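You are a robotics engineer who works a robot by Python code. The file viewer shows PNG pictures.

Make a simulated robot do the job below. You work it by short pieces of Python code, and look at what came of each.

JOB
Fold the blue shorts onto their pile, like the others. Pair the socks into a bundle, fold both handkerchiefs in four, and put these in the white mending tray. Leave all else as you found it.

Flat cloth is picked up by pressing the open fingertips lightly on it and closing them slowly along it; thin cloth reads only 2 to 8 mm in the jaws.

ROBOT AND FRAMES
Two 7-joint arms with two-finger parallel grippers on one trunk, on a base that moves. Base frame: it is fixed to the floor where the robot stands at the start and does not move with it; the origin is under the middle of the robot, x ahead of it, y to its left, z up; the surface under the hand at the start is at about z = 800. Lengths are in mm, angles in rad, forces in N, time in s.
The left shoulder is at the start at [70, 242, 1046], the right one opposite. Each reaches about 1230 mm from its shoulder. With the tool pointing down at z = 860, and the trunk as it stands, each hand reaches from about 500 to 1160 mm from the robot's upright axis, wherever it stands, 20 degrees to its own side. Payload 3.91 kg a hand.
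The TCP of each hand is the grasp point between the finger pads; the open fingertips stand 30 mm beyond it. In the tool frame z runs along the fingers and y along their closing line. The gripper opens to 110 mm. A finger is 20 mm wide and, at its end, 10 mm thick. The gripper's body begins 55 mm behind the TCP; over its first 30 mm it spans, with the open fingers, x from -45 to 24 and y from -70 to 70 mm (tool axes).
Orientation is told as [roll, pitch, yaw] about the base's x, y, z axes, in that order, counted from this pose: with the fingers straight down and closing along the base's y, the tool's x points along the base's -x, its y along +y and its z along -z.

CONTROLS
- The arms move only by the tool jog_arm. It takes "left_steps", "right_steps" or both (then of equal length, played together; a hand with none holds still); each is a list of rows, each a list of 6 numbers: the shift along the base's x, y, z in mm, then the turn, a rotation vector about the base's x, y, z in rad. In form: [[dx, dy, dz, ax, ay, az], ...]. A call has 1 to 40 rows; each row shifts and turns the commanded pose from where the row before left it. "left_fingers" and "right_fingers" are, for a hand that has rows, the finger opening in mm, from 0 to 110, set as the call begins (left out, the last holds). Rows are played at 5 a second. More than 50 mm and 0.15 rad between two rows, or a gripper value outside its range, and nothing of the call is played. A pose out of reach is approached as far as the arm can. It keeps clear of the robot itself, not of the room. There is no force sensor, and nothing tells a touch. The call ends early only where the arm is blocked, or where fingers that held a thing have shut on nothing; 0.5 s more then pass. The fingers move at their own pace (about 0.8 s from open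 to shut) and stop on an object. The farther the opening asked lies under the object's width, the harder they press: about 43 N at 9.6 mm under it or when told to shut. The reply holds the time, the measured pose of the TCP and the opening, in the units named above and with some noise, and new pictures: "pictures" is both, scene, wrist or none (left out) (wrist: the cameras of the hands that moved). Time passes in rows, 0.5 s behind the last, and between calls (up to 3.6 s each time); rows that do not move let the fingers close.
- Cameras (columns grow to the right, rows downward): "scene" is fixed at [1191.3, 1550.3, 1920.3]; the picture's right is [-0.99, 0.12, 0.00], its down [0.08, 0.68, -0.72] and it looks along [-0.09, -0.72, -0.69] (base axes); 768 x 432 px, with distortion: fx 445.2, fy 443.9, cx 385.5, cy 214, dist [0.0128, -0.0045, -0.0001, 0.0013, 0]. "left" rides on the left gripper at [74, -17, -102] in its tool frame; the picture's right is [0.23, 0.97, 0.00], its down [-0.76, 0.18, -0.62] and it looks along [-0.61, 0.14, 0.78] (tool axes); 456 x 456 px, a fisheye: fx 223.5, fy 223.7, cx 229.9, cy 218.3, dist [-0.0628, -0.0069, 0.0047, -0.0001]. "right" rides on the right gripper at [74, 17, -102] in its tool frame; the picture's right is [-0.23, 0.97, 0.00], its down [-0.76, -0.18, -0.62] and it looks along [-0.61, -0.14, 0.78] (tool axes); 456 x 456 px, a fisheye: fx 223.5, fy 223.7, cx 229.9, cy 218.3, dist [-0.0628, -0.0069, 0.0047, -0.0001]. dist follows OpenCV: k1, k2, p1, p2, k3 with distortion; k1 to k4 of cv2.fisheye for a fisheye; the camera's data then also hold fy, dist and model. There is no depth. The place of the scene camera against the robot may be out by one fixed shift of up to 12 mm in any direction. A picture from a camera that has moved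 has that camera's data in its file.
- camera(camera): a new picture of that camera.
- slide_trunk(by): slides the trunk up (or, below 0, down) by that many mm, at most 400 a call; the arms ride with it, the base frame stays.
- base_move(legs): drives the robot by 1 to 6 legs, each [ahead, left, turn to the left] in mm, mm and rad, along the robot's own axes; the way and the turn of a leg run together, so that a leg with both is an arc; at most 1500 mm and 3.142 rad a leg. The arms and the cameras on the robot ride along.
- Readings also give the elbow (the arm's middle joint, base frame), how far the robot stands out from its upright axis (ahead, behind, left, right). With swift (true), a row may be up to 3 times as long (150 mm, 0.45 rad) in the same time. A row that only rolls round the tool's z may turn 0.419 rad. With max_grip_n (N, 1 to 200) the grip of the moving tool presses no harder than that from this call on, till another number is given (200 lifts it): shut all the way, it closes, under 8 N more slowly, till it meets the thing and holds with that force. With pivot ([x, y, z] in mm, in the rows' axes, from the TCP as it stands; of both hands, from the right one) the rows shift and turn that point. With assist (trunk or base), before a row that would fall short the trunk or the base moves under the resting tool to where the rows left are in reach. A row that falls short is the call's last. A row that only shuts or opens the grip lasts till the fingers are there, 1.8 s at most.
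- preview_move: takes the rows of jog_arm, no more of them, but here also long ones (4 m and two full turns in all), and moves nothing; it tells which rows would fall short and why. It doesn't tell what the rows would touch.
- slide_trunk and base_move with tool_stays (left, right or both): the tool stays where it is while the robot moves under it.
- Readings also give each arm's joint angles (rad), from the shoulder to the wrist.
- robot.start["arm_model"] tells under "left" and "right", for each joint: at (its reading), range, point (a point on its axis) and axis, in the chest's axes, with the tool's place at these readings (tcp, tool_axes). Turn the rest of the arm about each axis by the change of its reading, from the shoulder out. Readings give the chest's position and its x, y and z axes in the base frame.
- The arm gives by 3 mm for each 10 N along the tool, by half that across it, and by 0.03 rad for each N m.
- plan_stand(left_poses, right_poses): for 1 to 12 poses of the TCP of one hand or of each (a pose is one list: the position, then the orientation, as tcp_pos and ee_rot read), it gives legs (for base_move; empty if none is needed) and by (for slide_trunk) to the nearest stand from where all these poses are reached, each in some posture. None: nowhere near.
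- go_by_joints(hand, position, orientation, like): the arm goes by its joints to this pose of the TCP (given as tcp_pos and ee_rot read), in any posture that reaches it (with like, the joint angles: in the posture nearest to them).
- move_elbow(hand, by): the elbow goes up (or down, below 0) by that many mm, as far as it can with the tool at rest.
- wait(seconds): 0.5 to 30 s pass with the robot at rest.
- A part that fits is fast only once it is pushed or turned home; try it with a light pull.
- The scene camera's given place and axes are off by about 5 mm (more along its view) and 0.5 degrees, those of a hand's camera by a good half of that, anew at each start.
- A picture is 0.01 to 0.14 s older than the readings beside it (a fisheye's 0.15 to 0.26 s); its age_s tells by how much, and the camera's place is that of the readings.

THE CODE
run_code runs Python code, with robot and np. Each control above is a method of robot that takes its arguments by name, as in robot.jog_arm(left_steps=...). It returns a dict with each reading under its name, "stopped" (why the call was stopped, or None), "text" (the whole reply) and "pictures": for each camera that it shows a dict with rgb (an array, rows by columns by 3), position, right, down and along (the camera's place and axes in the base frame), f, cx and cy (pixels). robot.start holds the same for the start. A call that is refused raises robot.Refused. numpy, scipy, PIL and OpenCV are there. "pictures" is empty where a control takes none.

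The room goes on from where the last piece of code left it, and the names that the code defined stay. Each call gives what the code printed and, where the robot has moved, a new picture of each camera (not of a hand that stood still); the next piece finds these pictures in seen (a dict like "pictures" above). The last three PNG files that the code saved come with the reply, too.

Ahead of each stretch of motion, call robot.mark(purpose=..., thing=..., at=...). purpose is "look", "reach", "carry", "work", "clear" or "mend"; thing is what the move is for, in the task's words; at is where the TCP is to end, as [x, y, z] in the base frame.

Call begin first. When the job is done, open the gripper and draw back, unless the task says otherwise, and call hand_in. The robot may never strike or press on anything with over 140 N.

Request:
begin()

```text
The code runs in /workdir/runs/start0.
time_s: 0.0
left_tcp_pos: [720.4, 399.4, 981.4]
left_ee_rot: [0.002, 0.0, 0.0]
left_gripper_width: 110.2
left_joint angles: [1.787, 1.126, -1.585, 1.887, 1.709, -1.709, 0.768]
left_elbow: [330.0, 715.0, 1103.0]
right_tcp_pos: [710.7, -204.7, 1040.9]
right_ee_rot: [-0.002, 0.002, 0.0]
right_gripper_width: 110.2
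right_joint angles: [1.897, 0.85, -1.611, 1.916, -1.304, 1.686, -2.065]
right_elbow: [435.0, -625.0, 1168.0]
trunk travel left (down, up): [-491.0, 449.0]
robot x, y, heading: [-4.2, -1.9, -0.002]
stands out: [780.0, 270.0, 800.0, 710.0]
chest position: [9.4, 1.1, 1045.5]
chest axes: [[1.0, -0.0001, -0.009], [0.0001, 1.0, -0.0011], [0.009, 0.0011, 1.0]]
at 0 s; pictures: scene, right, left
```

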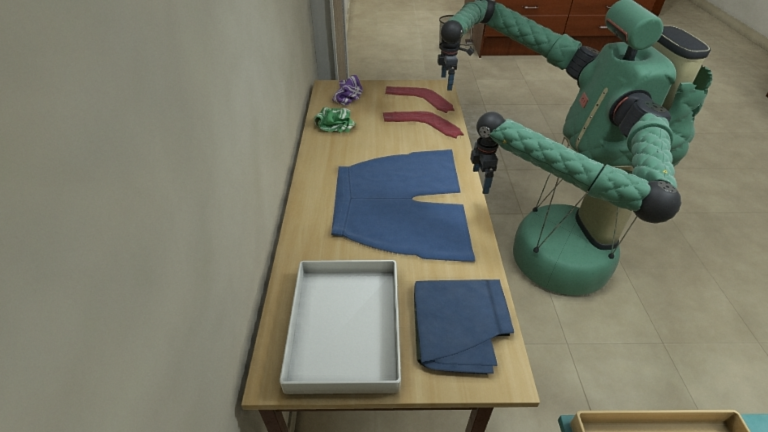

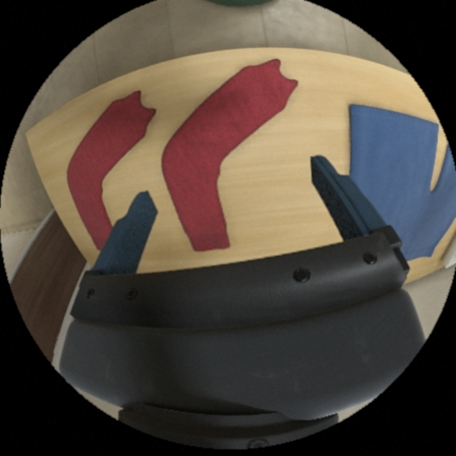

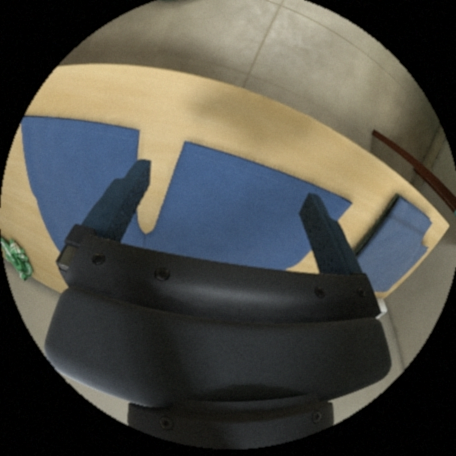

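```python
import cv2, numpy as np
from PIL import Image
print(robot.start.keys())
for k,v in robot.start['pictures'].items():
    print(k,{a:(b if a!='rgb' else b.shape) for a,b in v.items()})
print(robot.start['arm_model'])
print(robot.start['text'])
def save(img,name,scale=1,crop=None):
    a=img
    if crop is not None:
        x0,y0,x1,y1=crop; a=a[y0:y1,x0:x1]
    if scale!=1: a=cv2.resize(a,None,fx=scale,fy=scale,interpolation=cv2.INTER_CUBIC)
    Image.fromarray(a).save(name)
S0=robot.start['pictures']['scene']
save(S0['rgb'],'a.png',4,(240,230,560,420))
save(S0['rgb'],'b.png',5,(290,60,500,270))
```

```text
dict_keys(['stopped', 'text', 'time_s', 'left_tcp_pos', 'left_ee_rot', 'left_gripper_width', 'left_joint angles', 'left_elbow', 'right_tcp_pos', 'right_ee_rot', 'right_gripper_width', 'right_joint angles', 'right_elbow', 'trunk travel left (down, up)', 'robot x, y, heading', 'stands out', 'chest position', 'chest axes', 'pictures', 'arm_model'])
scene {'position': array([1191.3, 1550.3, 1920.3]), 'right': array([-0.9926,  0.1213,  0.    ]), 'down': array([ 0.0837,  0.6847, -0.724 ]), 'along': array([-0.0878, -0.7186, -0.6898]), 'f': 445.2, 'cx': 385.5, 'cy': 214.0, 'fy': 443.9, 'dist': array([ 0.0128, -0.0045, -0.0001,  0.0013,  0.    ]), 'model': 'radial', 'age_s': 0.044, 'rgb': (432, 768, 3)}
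right {'position': array([ 636.6, -187.6, 1142.8]), 'right': array([ 0.2289,  0.9735, -0.0012]), 'down': array([ 0.7621, -0.1784,  0.6223]), 'along': array([ 0.6055, -0.1434, -0.7828]), 'f': 223.5, 'cx': 229.9, 'cy': 218.3, 'fy': 223.7, 'dist': array([-0.0628, -0.0069,  0.0047, -0.0001]), 'model': 'fisheye', 'age_s': 0.183, 'rgb': (456, 456, 3)}
left {'position': array([ 646.7,  382.8, 1084. ]), 'right': array([-0.2257,  0.9742,  0.0016]), 'down': array([0.762 , 0.1756, 0.6234]), 'along': array([ 0.607 ,  0.1419, -0.7819]), 'f': 223.5, 'cx': 229.9, 'cy': 218.3, 'fy': 223.7, 'dist': array([-0.0628, -0.0069,  0.0047, -0.0001]), 'model': 'fisheye', 'age_s': 0.232, 'rgb': (456, 456, 3)}
{'left': {'at': [1.78669, 1.12644, -1.58511, 1.88635, 1.70798, -1.70868, 0.76882], 'range': [[-1.15192, 2.96706], [-0.40143, 2.56563], [-2.56563, 2.56563], [0.03491, 2.51327], [-2.86234, 2.86234], [-2.00713, 2.00713], [-3.00197, 3.00197]], 'point': [[60.6, 154.7, 1.5], [60.6, 241.4, 1.6], [128.6, 387.8, 17.3], [320.0, 713.6, 60.9], [458.4, 630.5, 90.0], [699.2, 396.6, 140.2], [700.2, 396.8, 85.2]], 'axis': [[0.0, -1.0, -0.0011], [-0.223, -0.0011, 0.9748], [-0.4191, -0.9028, -0.0969], [0.2105, 0.0072, -0.9776], [-0.7096, 0.6889, -0.1477], [-0.6949, -0.719, -0.015], [-0.0178, -0.0036, 0.9998]], 'slides': [False, False, False, False, False, False, False], 'tcp': [702.6, 397.3, -49.8], 'tool_axes': [[-0.9998, -0.0002, -0.0179], [-0.0003, 1.0, 0.0036], [0.0178, 0.0036, -0.9998]]}, 'right': {'at': [1.89787, 0.85085, -1.61129, 1.91707, -1.30411, 1.68651, -2.06403], 'range': [[-1.15192, 2.96706], [-0.40143, 2.56563], [-2.56563, 2.56563], [0.03491, 2.51327], [-2.86234, 2.86234], [-2.00713, 2.00713], [-3.00197, 3.00197]], 'point': [[60.6, -157.0, 1.1], [60.6, -243.6, 1.0], [161.6, -365.7, 36.2], [424.1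, -625.9, 126.0], [529.8, -504.1, 156.0], [688.8, -207.2, 198.2], [689.7, -207.1, 143.2]], 'axis': [[0.0, -1.0, -0.0011], [0.3298, 0.001, -0.944], [0.6225, -0.752, 0.2166], [-0.3008, 0.0257, 0.9534], [0.4684, 0.8747, 0.1242], [-0.8806, 0.4736, -0.0142], [0.0167, 0.0011, -0.9999]], 'slides': [False, False, False, False, False, False, False], 'tcp': [691.9, -207.0, 8.2], 'tool_axes': [[-0.9999, 0.0002, -0.0167], [0.0002, 1.0, 0.0011], [0.0167, 0.0011, -0.9999]]}}
time_s: 0.0
left_tcp_pos: [720.4, 399.4, 981.4]
left_ee_rot: [0.002, 0.0, 0.0]
left_gripper_width: 110.2
left_joint angles: [1.787, 1.126, -1.585, 1.887, 1.709, -1.709, 0.768]
left_elbow: [330.0, 715.0, 1103.0]
right_tcp_pos: [710.7, -204.7, 1040.9]
right_ee_rot: [-0.002, 0.002, 0.0]
right_gripper_width: 110.2
right_joint angles: [1.897, 0.85, -1.611, 1.916, -1.304, 1.686, -2.065]
right_elbow: [435.0, -625.0, 1168.0]
trunk travel left (down, up): [-491.0, 449.0]
robot x, y, heading: [-4.2, -1.9, -0.002]
stands out: [780.0, 270.0, 800.0, 710.0]
chest position: [9.4, 1.1, 1045.5]
chest axes: [[1.0, -0.0001, -0.009], [0.0001, 1.0, -0.0011], [0.009, 0.0011, 1.0]]
at 0 s; pictures: a.png, b.png
```

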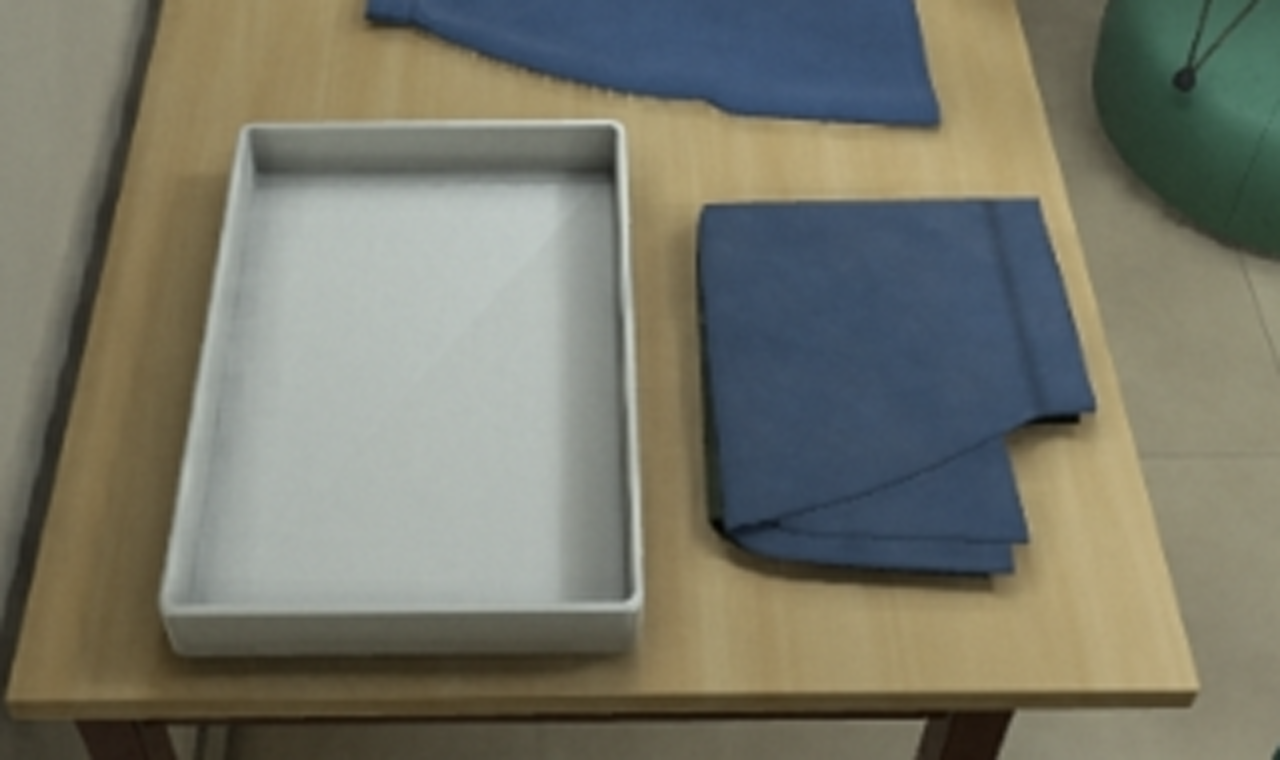

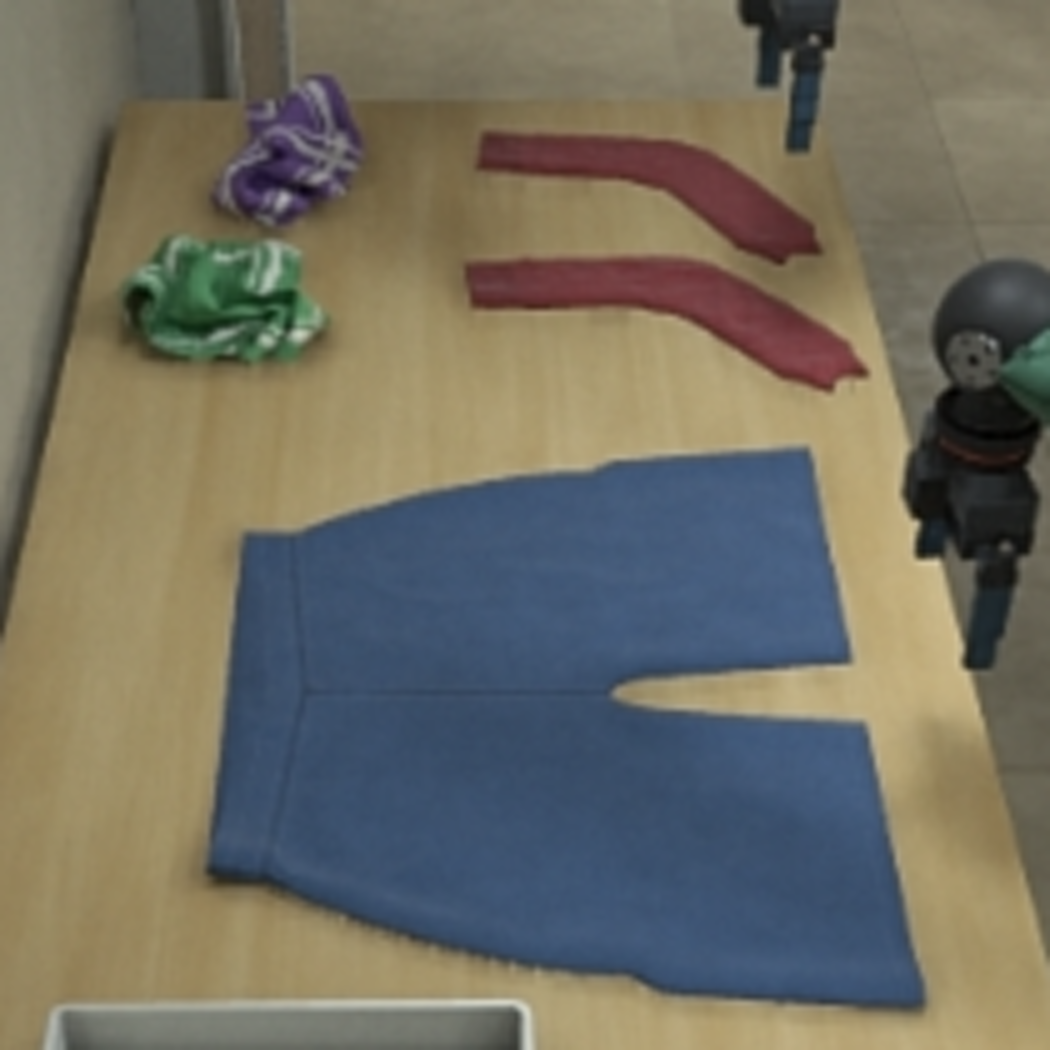

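```python
def proj(cam,P):
    P=np.asarray(P,float); sh=P.shape[:-1]
    d=P.reshape(-1,3)-cam['position']
    X=d@cam['right'];Y=d@cam['down'];Z=d@cam['along']
    k=cam['dist']
    if cam['model']=='fisheye':
        r=np.hypot(X,Y); th=np.arctan2(r,Z)
        td=th*(1+k[0]*th**2+k[1]*th**4+k[2]*th**6+k[3]*th**8)
        s=td/np.maximum(r,1e-9)
        u=cam['f']*X*s+cam['cx']; v=cam['fy']*Y*s+cam['cy']
        bad=th>1.3
    else:
        x=X/Z;y=Y/Z;r2=x*x+y*y
        c=1+k[0]*r2+k[1]*r2**2+k[4]*r2**3
        xd=x*c+2*k[2]*x*y+k[3]*(r2+2*x*x); yd=y*c+k[2]*(r2+2*y*y)+2*k[3]*x*y
        u=cam['f']*xd+cam['cx']; v=cam['fy']*yd+cam['cy']; bad=Z<=0
    u=np.where(bad,-1000,u);v=np.where(bad,-1000,v)
    return np.stack([u,v],-1).reshape(sh+(2,))
def ray(cam,uv):
    K=np.array([[cam['f'],0,cam['cx']],[0,cam['fy'],cam['cy']],[0,0,1]])
    p=np.array(uv,float).reshape(-1,1,2)
    if cam['model']=='fisheye': n=cv2.fisheye.undistortPoints(p,K,np.array(cam['dist']))
    else: n=cv2.undistortPoints(p,K,np.array(cam['dist']))
    n=n.reshape(-1,2)
    d=n[:,:1]*cam['right']+n[:,1:]*cam['down']+cam['along']
    return d/np.linalg.norm(d,axis=1,keepdims=True)
def onz(cam,uv,z=800):
    d=ray(cam,uv); t=(z-cam['position'][2])/d[:,2]
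    return cam['position']+d*t[:,None]
def tri(obs):
    A=np.zeros((3,3));b=np.zeros(3)
    for cam,uv in obs:
        d=ray(cam,uv)[0];M=np.eye(3)-np.outer(d,d);A+=M;b+=M@cam['position']
    p=np.linalg.solve(A,b)
    return p,[np.round(proj(c,p)-np.array(uv),1) for c,uv in obs]
def ortho(cam,xr,yr,z=800,s=1.0,grid=50,name=None,marks=None):
    # picture: up = +x, left = +y
    xs=np.arange(xr[1],xr[0],-1/s); ys=np.arange(yr[1],yr[0],-1/s)
    Y,X=np.meshgrid(ys,xs)
    uv=proj(cam,np.stack([X,Y,np.full_like(X,z)],-1)).astype(np.float32)
    im=cv2.remap(cam['rgb'],uv[...,0],uv[...,1],cv2.INTER_CUBIC)
    im=np.ascontiguousarray(im)
    if grid:
        ov=im.copy()
        for x in range(int(np.ceil(xr[0]/grid))*grid,int(xr[1])+1,grid):
            r=int(round((xr[1]-x)*s)); cv2.line(ov,(0,r),(im.shape[1],r),(255,255,255),1)
        for y in range(int(np.ceil(yr[0]/grid))*grid,int(yr[1])+1,grid):
            c=int(round((yr[1]-y)*s)); cv2.line(ov,(c,0),(c,im.shape[0]),(255,255,255),1)
        im=cv2.addWeighted(ov,0.22,im,0.78,0)
        st=grid if grid*s>=45 else grid*2
        for x in range(int(np.ceil(xr[0]/st))*st,int(xr[1])+1,st):
            r=int(round((xr[1]-x)*s)); cv2.putText(im,str(x),(2,r-2),0,0.4,(255,255,0),1,cv2.LINE_AA)
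        for y in range(int(np.ceil(yr[0]/st))*st,int(yr[1])+1,st):
            c=int(round((yr[1]-y)*s)); cv2.putText(im,str(y),(c+2,12),0,0.4,(255,255,0),1,cv2.LINE_AA)
    if marks is not None:
        for m in marks:
            cv2.circle(im,(int(round((yr[1]-m[1])*s)),int(round((xr[1]-m[0])*s))),4,(255,0,0),1,cv2.LINE_AA)
    if name: Image.fromarray(im).save(name)
    return im
R0=robot.start['pictures']['right'];L0=robot.start['pictures']['left']
ortho(S0,(550,1400),(-750,1150),800,0.8,name='a.png')
ortho(R0,(550,1200),(-750,350),800,1.0,name='b.png')
ortho(L0,(550,1200),(-150,1150),800,1.0,name='c.png')
```

```text
at 0 s; pictures: a.png, b.png, c.png
```

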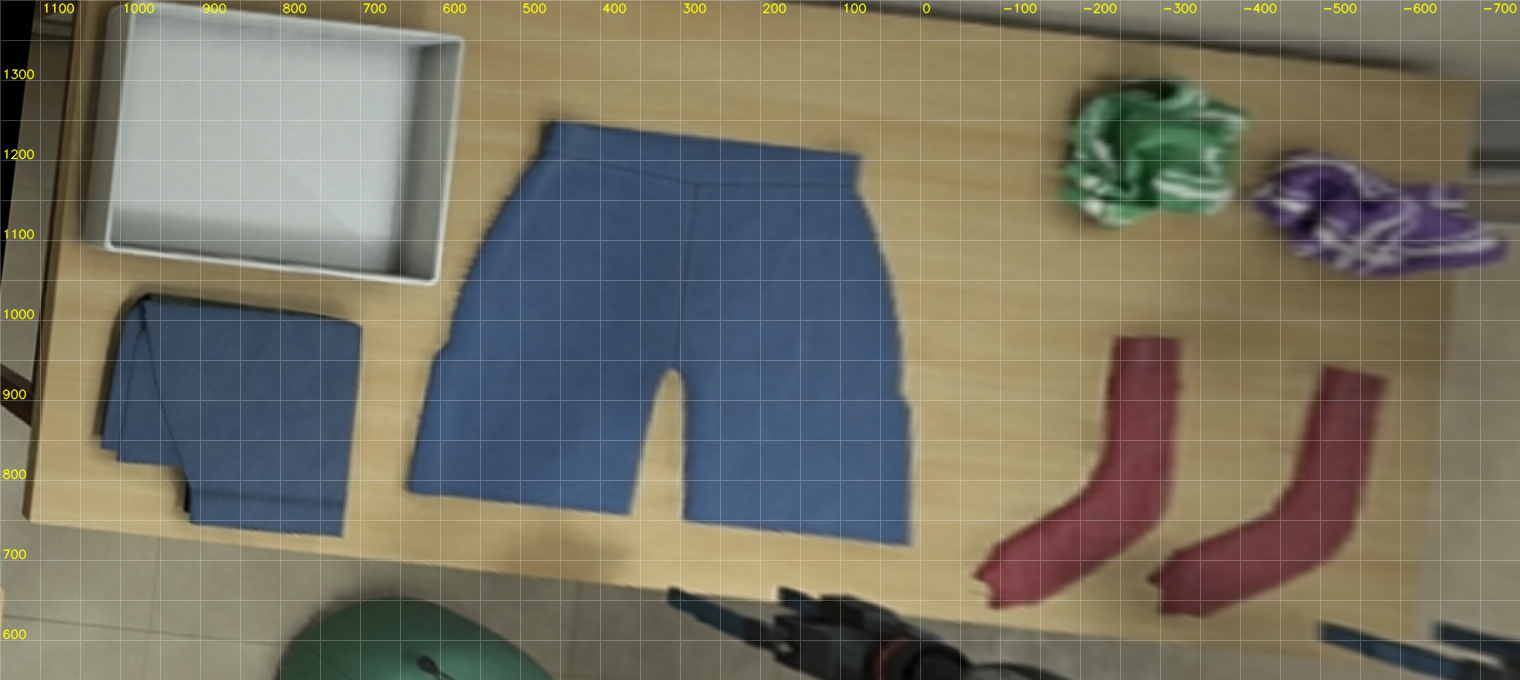

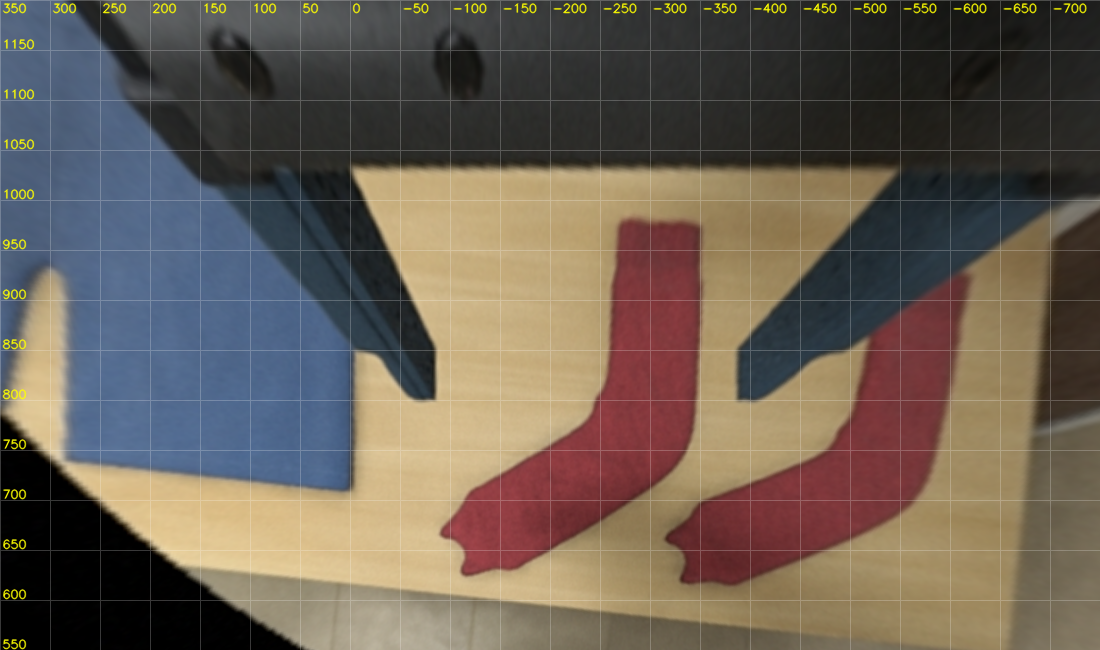

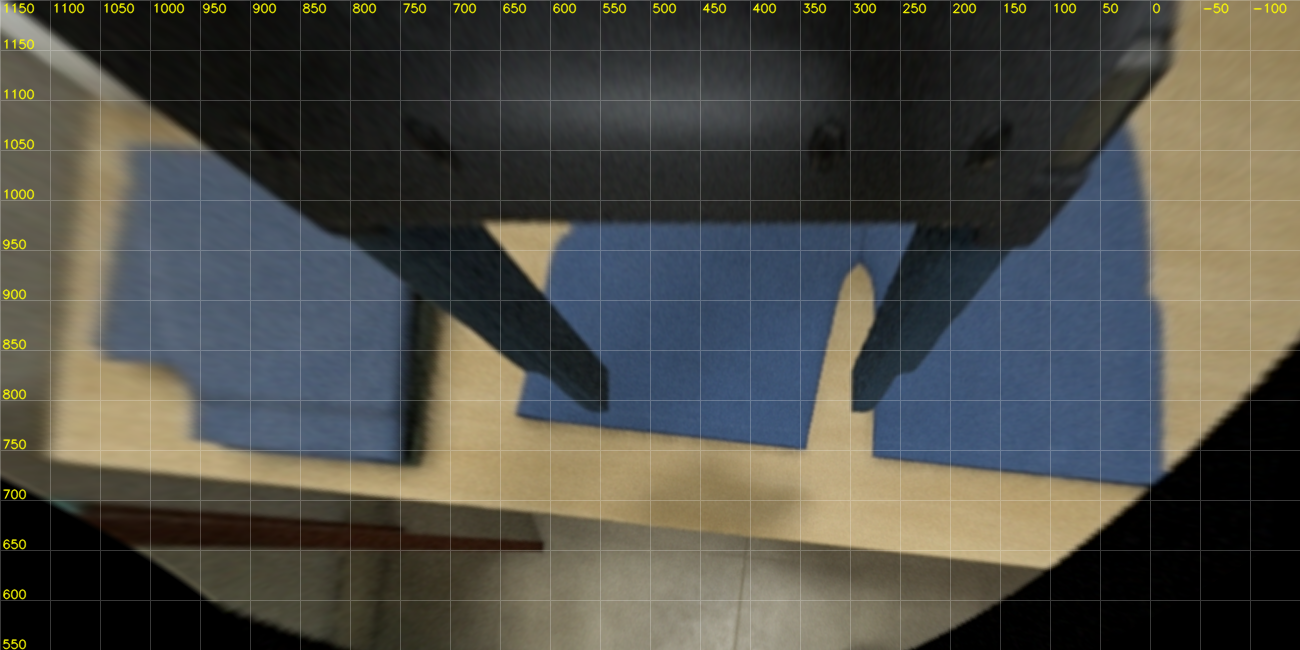

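```python
def snap(name='scene',n=1):
    ims=[]
    for i in range(n):
        r=robot.camera(camera=name); c=r['pictures'][name]; ims.append(c['rgb'].astype(float))
    c=dict(c); c['rgb']=np.clip(np.mean(ims,0),0,255).astype(np.uint8); c['t']=r.get('time_s')
    return c
S1=snap('scene',6);L1=snap('left',4);R1=snap('right',4)
print(S1['t'],R1['t'])
def enh(im,g=0.7):
    return (255*(im/255.)**g).astype(np.uint8)
save(enh(S1['rgb']),'a.png',9,(405,270,525,385))
save(enh(L1['rgb']),'b.png',8,(340,175,456,310))
save(enh(S1['rgb'],0.85),'c.png',12,(305,68,400,140))
```

```text
None None
at 0 s; pictures: a.png, b.png, c.png
```

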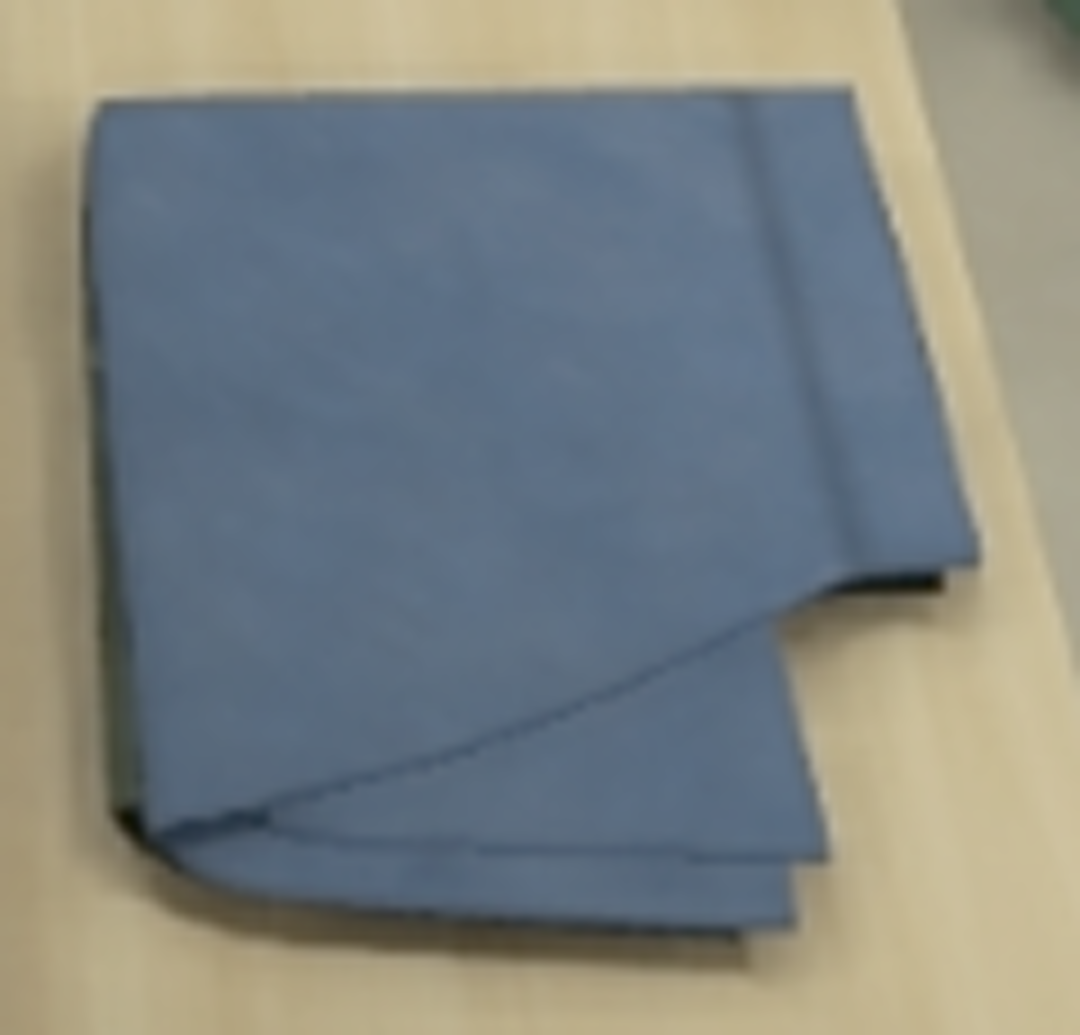

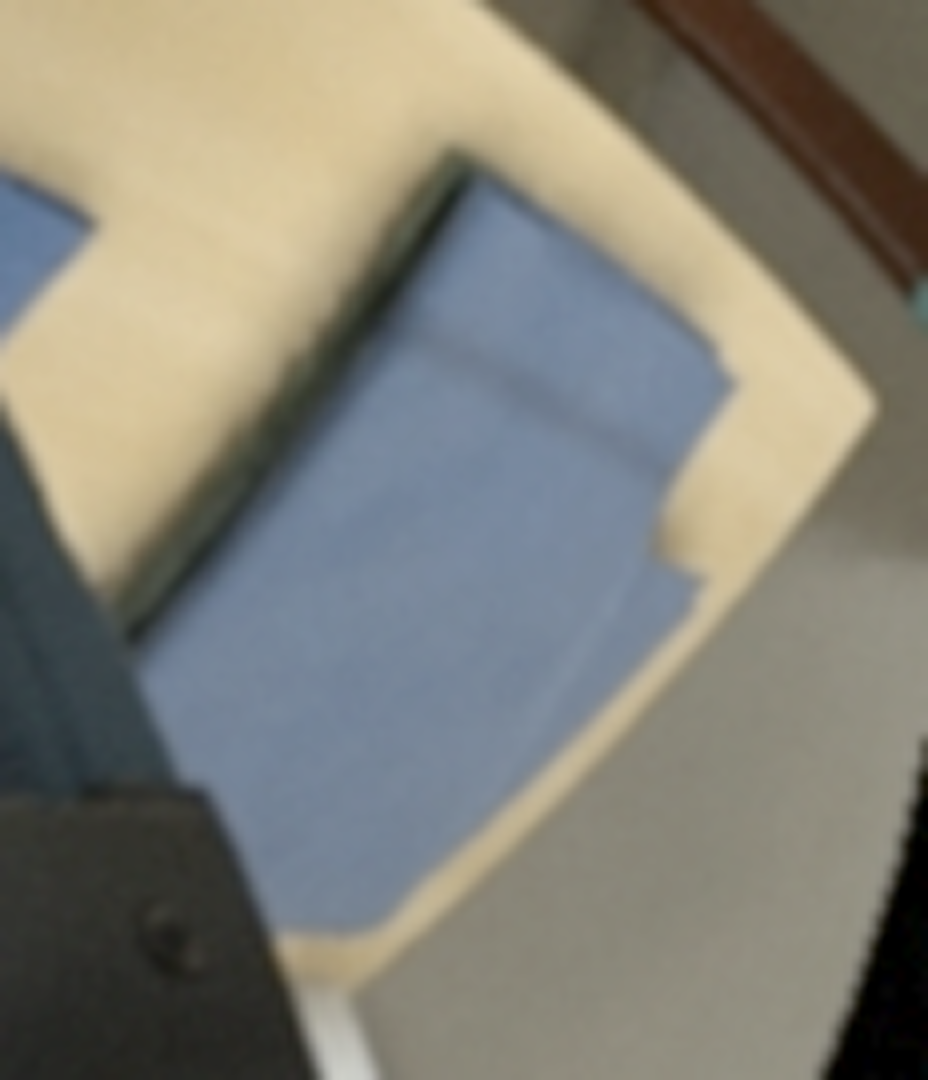

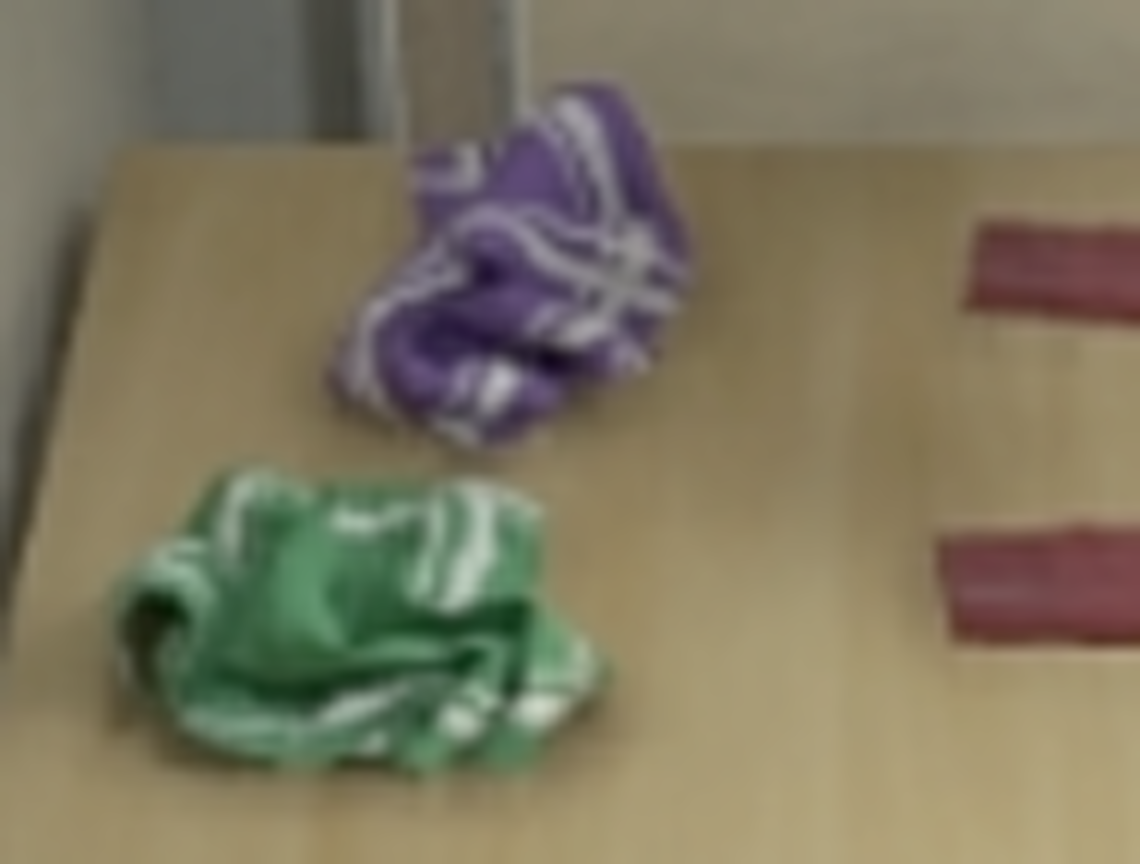

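```python
def zoom(cam,crop,s,name=None,g=0.85,marks=None,step=10):
    x0,y0,x1,y1=crop
    a=enh(cam['rgb'],g)[y0:y1,x0:x1]
    a=np.ascontiguousarray(cv2.resize(a,None,fx=s,fy=s,interpolation=cv2.INTER_CUBIC))
    for u in range(int(np.ceil(x0/step))*step,x1,step):
        c=int((u-x0+0.5)*s); cv2.line(a,(c,0),(c,6),(255,255,0),1); cv2.putText(a,str(u),(c-10,17),0,0.35,(255,255,0),1,cv2.LINE_AA)
    for v in range(int(np.ceil(y0/step))*step,y1,step):
        r=int((v-y0+0.5)*s); cv2.line(a,(0,r),(6,r),(255,255,0),1); cv2.putText(a,str(v),(8,r+4),0,0.35,(255,255,0),1,cv2.LINE_AA)
    if marks is not None:
        for m in np.array(marks).reshape(-1,2):
            cv2.circle(a,(int(round((m[0]-x0+0.5)*s)),int(round((m[1]-y0+0.5)*s))),4,(255,0,0),1,cv2.LINE_AA)
    if name: Image.fromarray(a).save(name)
    return a
def unz(p,crop,s): return (np.array(p,float)+0.5)/s-0.5+np.array(crop[:2])
from scipy.spatial.transform import Rotation as Rot
R_DOWN=np.array([[-1,0,0],[0,1,0],[0,0,-1.]])
def toolR(rpy): return Rot.from_euler('xyz',rpy).as_matrix()@R_DOWN
tips=[]
for h in ('left','right'):
    p=np.array(robot.start[h+'_tcp_pos']);Rm=toolR(robot.start[h+'_ee_rot'])
    for sy in (-1,1):
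        for sx in(-1,1): tips.append(p+Rm@np.array([sx*10,sy*60,30]))
zoom(S1,(370,60,510,205),7,'a.png',marks=proj(S1,np.array(tips)))
zoom(R1,(0,40,456,270),3,'b.png',step=20)
zoom(L1,(0,90,456,320),3,'c.png',step=20)
```

```text
at 0 s; pictures: a.png, b.png, c.png
```

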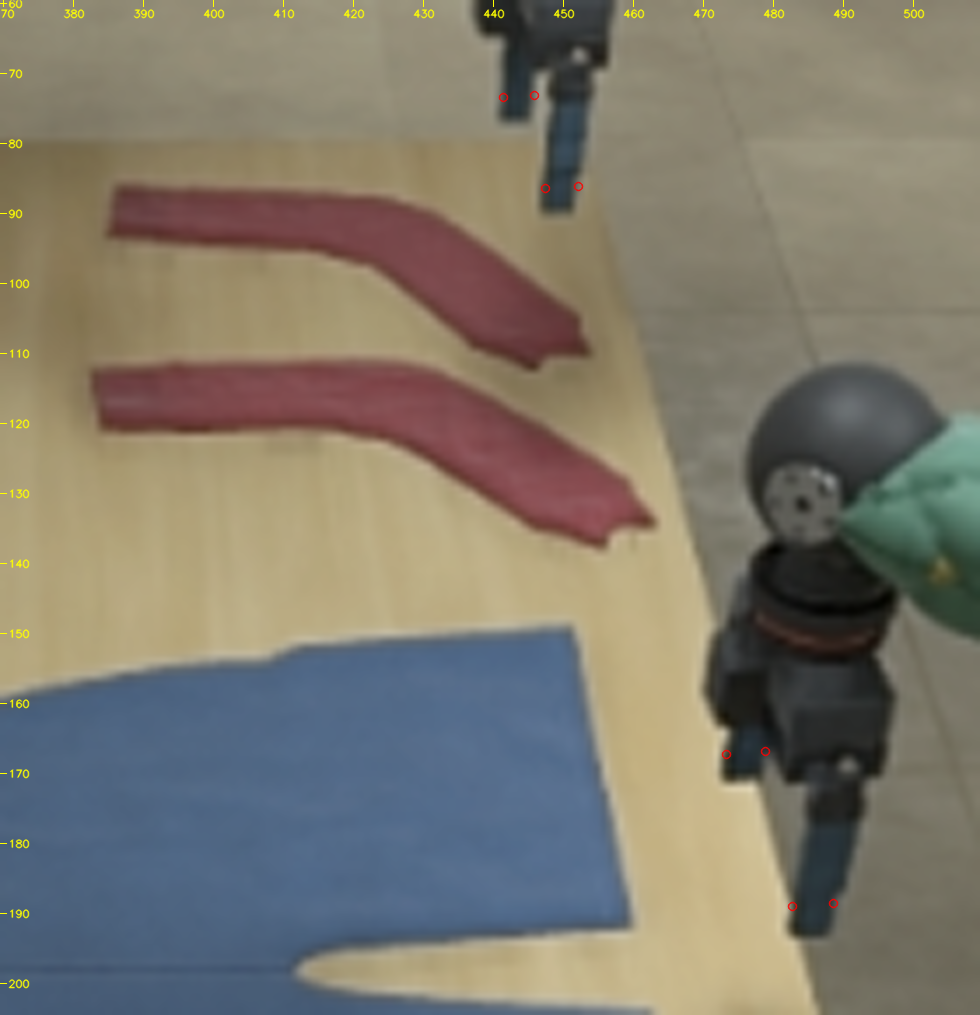

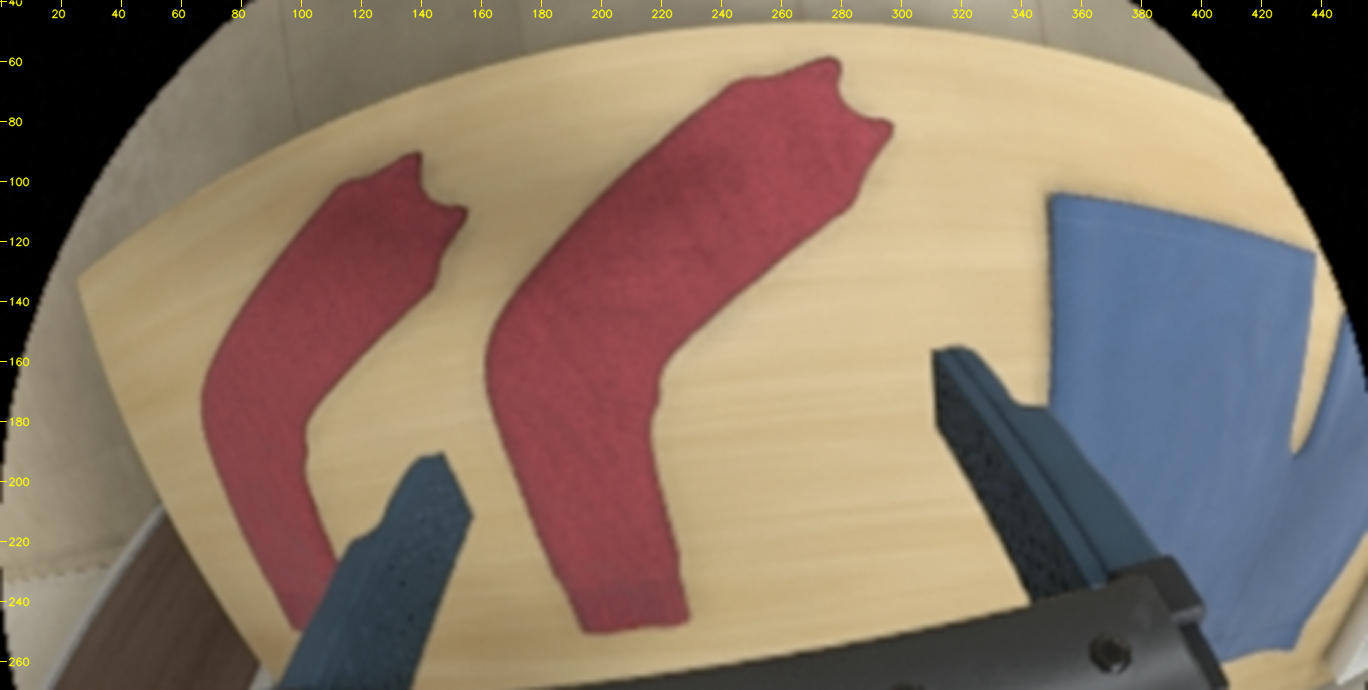

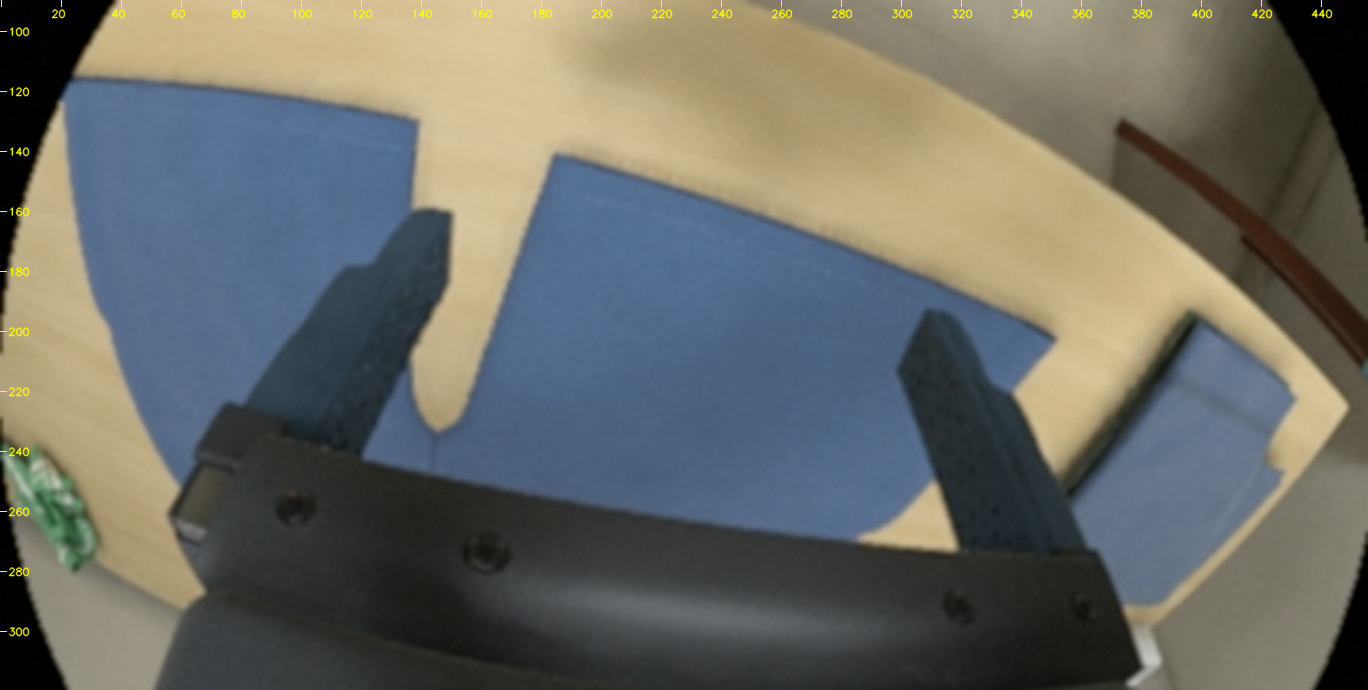

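```python
from scipy.optimize import least_squares
def corr(cam,p):
    # p: rotvec(3) in the camera's own axes, shift(3) in the camera's own axes
    B=np.stack([cam['right'],cam['down'],cam['along']],1)
    U,_,Vt=np.linalg.svd(B);B=U@Vt
    B2=B@Rot.from_rotvec(p[:3]).as_matrix()
    c=dict(cam);c['right'],c['down'],c['along']=B2.T;c['position']=cam['position']+B@p[3:6]
    return c
sa=lambda p:unz(p,(370,60),7); sb=lambda p:unz(p,(290,60),5); sc=lambda p:unz(p,(240,230),4); sp=lambda p:unz(p,(405,270),9)
ra=lambda p:unz(p,(0,40),3); la=lambda p:unz(p,(0,90),3)
PTS={
'hRo':(3,[('S',sa((572,626))),('R',ra((1051,193)))]),
'hRi':(3,[('S',sa((632,928))),('R',ra((1316,254))),('L',la((418,120)))]),
'cro':(3,[('S',sa((294,971))),('R',ra((1295,457))),('L',la((437,433)))]),
'hLi':(3,[('S',sb((865,723))),('L',la((555,153)))]),
'hLo':(3,[('S',sb((926,1006))),('L',la((1056,339)))]),
'c1a':(3,[('S',sa((91,369))),('R',ra((584,634)))]),
'c1b':(3,[('S',sa((99,431))),('R',ra((690,621)))]),
't1a':(3,[('S',sa((657,523))),('R',ra((836,58)))]),
't1b':(3,[('S',sa((606,548))),('R',ra((894,124)))]),
't2a':(3,[('S',sa((591,354))),('R',ra((420,152)))]),
't2b':(3,[('S',sa((535,369))),('R',ra((468,208)))]),
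'tab':(0,[('S',sc((1197,690))),('L',la((1349,406)))]),
'pw1':(None,[('S',sp((852,88))),('L',la((1198,318)))]),
'pw2':(None,[('S',sp((980,566))),('L',la((1296,398)))]),
'ph':(None,[('S',sp((828,858))),('L',la((1283,472)))]),
}
def tp(h,v,r=robot.start): return np.array(r[h+'_tcp_pos'])+toolR(r[h+'_ee_rot'])@np.array(v,float)
KNOWN=[('S',tp('right',(0,65,30)),sa((557,212))),('S',tp('right',(0,-55,30)),sa((514,122))),('S',tp('left',(0,65,30)),sa((809,937))),('S',tp('left',(0,-55,30)),sa((741,782))),
('R',tp('right',(10,-55,30)),ra((443,453))),('R',tp('right',(-10,-55,30)),ra((473,517))),('R',tp('right',(10,55,30)),ra((932,351))),('R',tp('right',(-10,55,30)),ra((937,427))),
('L',tp('left',(10,-55,30)),la((453,212))),('L',tp('left',(-10,-55,30)),la((449,286))),('L',tp('left',(10,55,30)),la((929,309))),('L',tp('left',(-10,55,30)),la((897,371)))]
C0={'S':S1,'L':L1,'R':R1}
for c,P,uv in KNOWN: print(c,np.round(proj(C0[c],P)-uv,1))
names=list(PTS)
P0=np.array([tri([(C0[c],uv) for c,uv in PTS[n][1]])[0] for n in names])
def res(x):
    cs={k:corr(C0[k],x[6*i:6*i+6]) for i,k in enumerate('SLR')}
    zt=x[18];P=x[19:].reshape(-1,3);r=[]
    for n,p in zip(names,P):
        for c,uv in PTS[n][1]: r+=list((proj(cs[c],p)-uv)/0.5)
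        if PTS[n][0] is not None: r.append((p[2]-zt-PTS[n][0])/1.0)
    for c,Pk,uv in KNOWN: r+=list((proj(cs[c],Pk)-uv)/(0.5 if c=='S' else 1.0))
    r+=list(x[:3]/0.007)+list(x[3:6]/8)
    for i in(1,2): r+=list(x[6*i:6*i+3]/0.004)+list(x[6*i+3:6*i+6]/2.5)
    return np.array(r)
o=least_squares(res,np.r_[np.zeros(18),800,P0.ravel()],x_scale='jac')
np.set_printoptions(precision=3,suppress=True,linewidth=150)
print(o.cost,o.x[:18].reshape(3,6),o.x[18])
for n,p in zip(names,o.x[19:].reshape(-1,3)): print(n,np.round(p,1))
CAL={'scene':o.x[:6],'left':o.x[6:12],'right':o.x[12:18]}
print(np.round(o.fun,1))
```

```text
S [ 0.8 -3. ]
S [ 0.9 -3.2]
S [ 0.8 -3.7]
S [ 0.9 -3.4]
R [ 5.6 -0.6]
R [ 5.9 -0.4]
R [-2.6  1.2]
R [-2.8  1.2]
L [ 1.3 -3.5]
L [ 1.2 -2.8]
L [-2.9 -4.2]
L [-2.4 -3.2]
17.70977418790449 [[ 0.004  0.002 -0.    -0.171 -6.402  3.057]
 [-0.001  0.002 -0.001 -0.919 -2.917  2.63 ]
 [ 0.002  0.001 -0.001  1.224 -0.603  7.648]] 797.9303487927546
hRo [711.6  -2.7 801.5]
hRi [742.  278.4 800.4]
cro [933.6 292.5 800.9]
hLi [749.3 345.4 800.6]
hLo [781.4 628.2 801.9]
c1a [ 970.9 -345.9  801.1]
c1b [ 974.5 -266.5  801. ]
t1a [ 629.7 -113.2  800.9]
t1b [668.9 -90.6 800.8]
t2a [ 623.2 -326.4  800.9]
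t2b [ 664.3 -310.9  800.8]
tab [ 741.5 1100.2  797.3]
pw1 [729.8 721.  815.7]
pw2 [749.8 911.5 819.6]
ph [825.6 998.9 816.3]
[-0.1  1.  -0.3 -0.   0.6  0.5 -0.   0.5  0.2 -0.2  0.1 -0.5  0.4  0.2 -0.3 -0.4 -0.1  0.5 -0.1 -0.1 -0.9  0.2  0.  -0.3 -0.9  0.9 -0.1 -0.7  0.9
 -0.3  0.3 -0.1 -0.2  0.2 -0.2  0.2 -0.  -0.1  0.1 -0.1 -0.   0.  -0.  -0.  -0.1 -0.4  0.1 -0.1 -0.2 -0.3 -0.2  0.  -0.1 -0.   0.5 -0.1  0.1  0.2
 -0.1  1.  -0.4 -0.8  1.2 -0.6 -0.5 -0.   0.3 -0.2 -0.5  0.   0.5 -0.2 -0.7 -0.   0.8 -0.3  0.1  0.2  0.2 -0.3  0.3 -0.4  0.5  0.1  0.3 -0.6  1.3
  0.6 -0.5 -0.5 -0.7  0.9  0.6 -0.6  0.5  0.4 -0.8 -0.6 -0.7  0.5  0.5  0.3 -0.  -0.  -0.8  0.4 -0.2  0.5 -0.2 -0.4 -1.2  1.1  0.6  0.1 -0.2  0.5
 -0.2  3.1]
at 0 s; pictures: none, as the robot has not moved
```

```python
CAL['right']=np.array([0.002,0.001,-0.001,1.2,-0.6,5.0])
def cal(c,name): 
    if c.get('cal'): return c
    d=corr(c,CAL[name]); d['cal']=True; return d
def look(name='scene',n=3): return cal(snap(name,n),name)
Sc=cal(S1,'scene')
for n,p in dict(wR=sb((244,533)),wL=sb((207,875)),wRb=sb((297,533)),wLb=sb((272,877)),wC=sb((304,692)),hipR=sb((598,467)),hipL=sb((640,977))).items(): print(n,onz(Sc,p,801)[0])
for n,p in dict(pf1=sp((98,102)),pf2=sp((150,838)),pw1=sp((852,88)),pw2=sp((980,566)),ph=sp((828,858))).items(): print(n,onz(Sc,p,817)[0])
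for n,p in dict(t1=sc((243,123)),t2=sc((622,122)),t3=sc((638,607)),t4=sc((163,608))).items(): print(n,onz(Sc,p,860)[0])
for n,p in dict(tb3=sc((636,650)),tb4=sc((175,655)),tabL=sc((8,700)),tabN=sc((1197,690)),tabFR=sb((122,101))).items(): print(n,onz(Sc,p,799)[0])
TY=-0.105
def Rz(a): return Rot.from_euler('z',a).as_matrix()
def ori(yaw=0,tilt=(0,0,0)): return Rot.from_rotvec(tilt)*Rot.from_euler('z',yaw)
r=robot.preview_move(left_steps=[[100,-100,-100,0,0,0],[400,0,0,0,0,0]],right_steps=[[0,100,-100,0,0,0],[0,0,0,0,0,0]])
print(r)
```

```text
wR [1201.823   56.69   801.   ]
wL [1245.673  447.976  801.   ]
wRb [1158.287   61.972  801.   ]
wLb [1200.675  455.416  801.   ]
wC [1165.626  262.17   801.   ]
hipR [896.075  -0.019 801.   ]
hipL [961.748 578.037 801.   ]
pf1 [990.436 696.793 817.   ]
pf2 [1022.256  969.29   817.   ]
pw1 [729.648 722.167 817.   ]
pw2 [748.07  910.026 817.   ]
ph [824.964 999.407 817.   ]
t1 [1341.676  606.516  860.   ]
t2 [1047.332  641.37   860.   ]
t3 [1092.281 1034.218  860.   ]
t4 [1384.663  999.059  860.   ]
tb3 [1092.108 1033.342  799.   ]
tb4 [1386.623 1000.58   799.   ]
tabL [1489.797 1016.931  799.   ]
tabN [ 743.62  1101.197  799.   ]
tabFR [1296.989 -729.432  799.   ]
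{'stopped': None, 'text': 'left hand would fall short: row 2 (row 2: the arm is stretched; short by 108.0 mm and 0.0 rad; no clear posture reaches the last pose from here; it does with the base 200.0 mm ahead and 0.0 to the left; with assist the robot looks for a place from which the rows are in reach)', 'left hand would fall short': 'row 2 (row 2: the arm is stretched; short by 108.0 mm and 0.0 rad; no clear posture reaches the last pose from here; it does with the base 200.0 mm ahead and 0.0 to the left; with assist the robot looks for a place from which the rows are in reach)', 'pictures': {}}
at 0 s; pictures: scene
```

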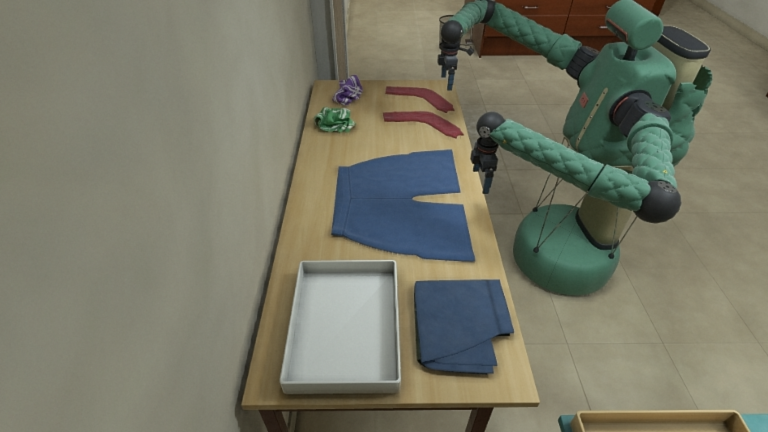

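```python
def path_rows(start,wps,maxd=45,maxa=0.14):
    pass
def rows_between(p0,r0,p1,r1,n):
    dv=(r1*r0.inv()).as_rotvec()/n; dp=(np.array(p1,float)-p0)/n
    return [list(dp)+list(dv) for _ in range(n)]
def hyp(stand,dz,cur=(-4.2,-1.9,-0.002)):
    def f(p,r):
        q=Rz(-stand[2])@(np.array(p,float)-[stand[0],stand[1],dz])
        return Rz(cur[2])@q+[cur[0],cur[1],0], Rot.from_euler('z',cur[2]-stand[2])*r
    return f
def prev(Lw,Rw,f=None,st=robot.start):
    kw={}
    for h,w in (('left',Lw),('right',Rw)):
        if w is None: continue
        p=np.array(st[h+'_tcp_pos']);r=Rot.from_euler('xyz',st[h+'_ee_rot']);rows=[]
        for q,rr in w:
            if f: q,rr=f(q,rr)
            rows+=rows_between(p,r,q,rr,1);p=np.array(q,float);r=rr
        kw[h+'_steps']=[[float(v) for v in x] for x in rows]
    return robot.preview_move(**kw)['text']
ex=Rz(TY)@[1,0,0];ey=Rz(TY)@[0,1,0]
o0=ori(TY);o1=ori(TY,-0.45*ex)
Lw=[((1180,90,930),o0),((1180,90,830),o0),((1195,200,960),o0),((1210,330,950),o1),((1222,450,835),o1),((1222,470,930),o1)]
Rw=[((735,25,930),o0),((735,25,830),o0),((752,200,1050),o0),((775,420,1030),o1),((800,625,835),o1),((800,650,930),o1)]
for stand,dz in [((310,450,-0.25),200),((310,450,-0.25),100),((300,400,-0.25),150),((300,350,-0.105),150),((280,300,-0.105),200)]:
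    print(stand,dz,prev(Lw,Rw,hyp(stand,dz)))
```

```text
(310, 450, -0.25) 200 every row is in reach
(310, 450, -0.25) 100 every row is in reach
(300, 400, -0.25) 150 every row is in reach
(300, 350, -0.105) 150 every row is in reach
(280, 300, -0.105) 200 every row is in reach
at 0 s; pictures: scene
```

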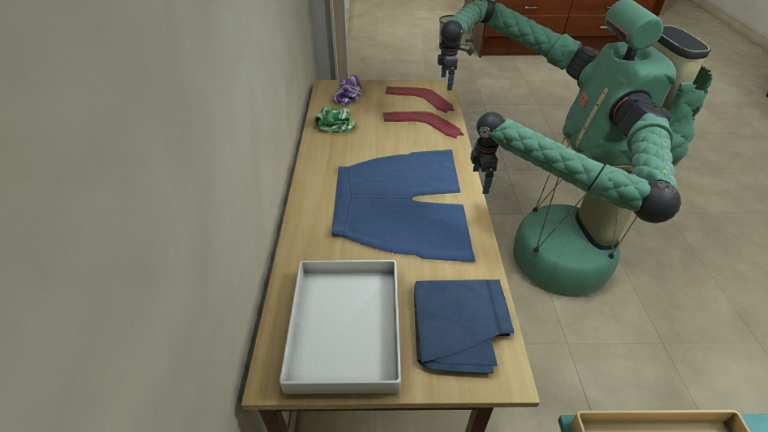

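```python
ST=robot.start
CMD={}
def sync(hs=('left','right')):
    for h in hs: CMD[h]=(np.array(ST[h+'_tcp_pos'],float),Rot.from_euler('xyz',ST[h+'_ee_rot']))
def show(r=None):
    r=r or ST
    if r.get('stopped'): print('STOPPED:',r['stopped'])
    for h in('left','right'):
        print(h,r[h+'_tcp_pos'],r[h+'_ee_rot'],'w',r[h+'_gripper_width'],'cmd',np.round(CMD[h][0],1) if h in CMD else None,'q',np.round(r[h+'_joint angles'],2),'elb',r[h+'_elbow'])
    print('t',r['time_s'],'base',r['robot x, y, heading'],'chest',r['chest position'])
def leg_to(x,y,h):
    bx,by,bh=ST['robot x, y, heading'];d=Rz(-bh)@[x-bx,y-by,0];t=h-bh
    v=Rz(-t/2)@d/np.sinc(t/2/np.pi)
    return [float(v[0]),float(v[1]),float(t)]
robot.mark(purpose='reach',thing='blue shorts',at=[1180,90,830])
ST=robot.slide_trunk(by=150)
ST=robot.base_move(legs=[leg_to(300,440,-0.25)])
sync();show()
L2=look('left');R2=look('right')
ortho(L2,(650,1450),(-100,1150),800,1.0,name='a.png')
ortho(R2,(550,1350),(-650,600),800,1.0,name='b.png')
```

```text
left [1106.6, 637.9, 1130.5] [0.0, 0.002, -0.26] w 110.2 cmd [1106.6  637.9 1130.5] q [ 1.79  1.13 -1.59  1.89  1.71 -1.71  0.77] elb [809.0, 1043.0, 1253.0]
right [942.0, 56.5, 1190.2] [-0.004, 0.003, -0.26] w 110.2 cmd [ 942.    56.5 1190.2] q [ 1.9   0.85 -1.61  1.92 -1.3   1.69 -2.06] elb [566.0, -279.0, 1318.0]
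t 6.1 base [311.0, 436.5, -0.257] chest [318.1, 435.7, 1195.7]
at 6 s; pictures: scene, right, left, a.png, b.png
```

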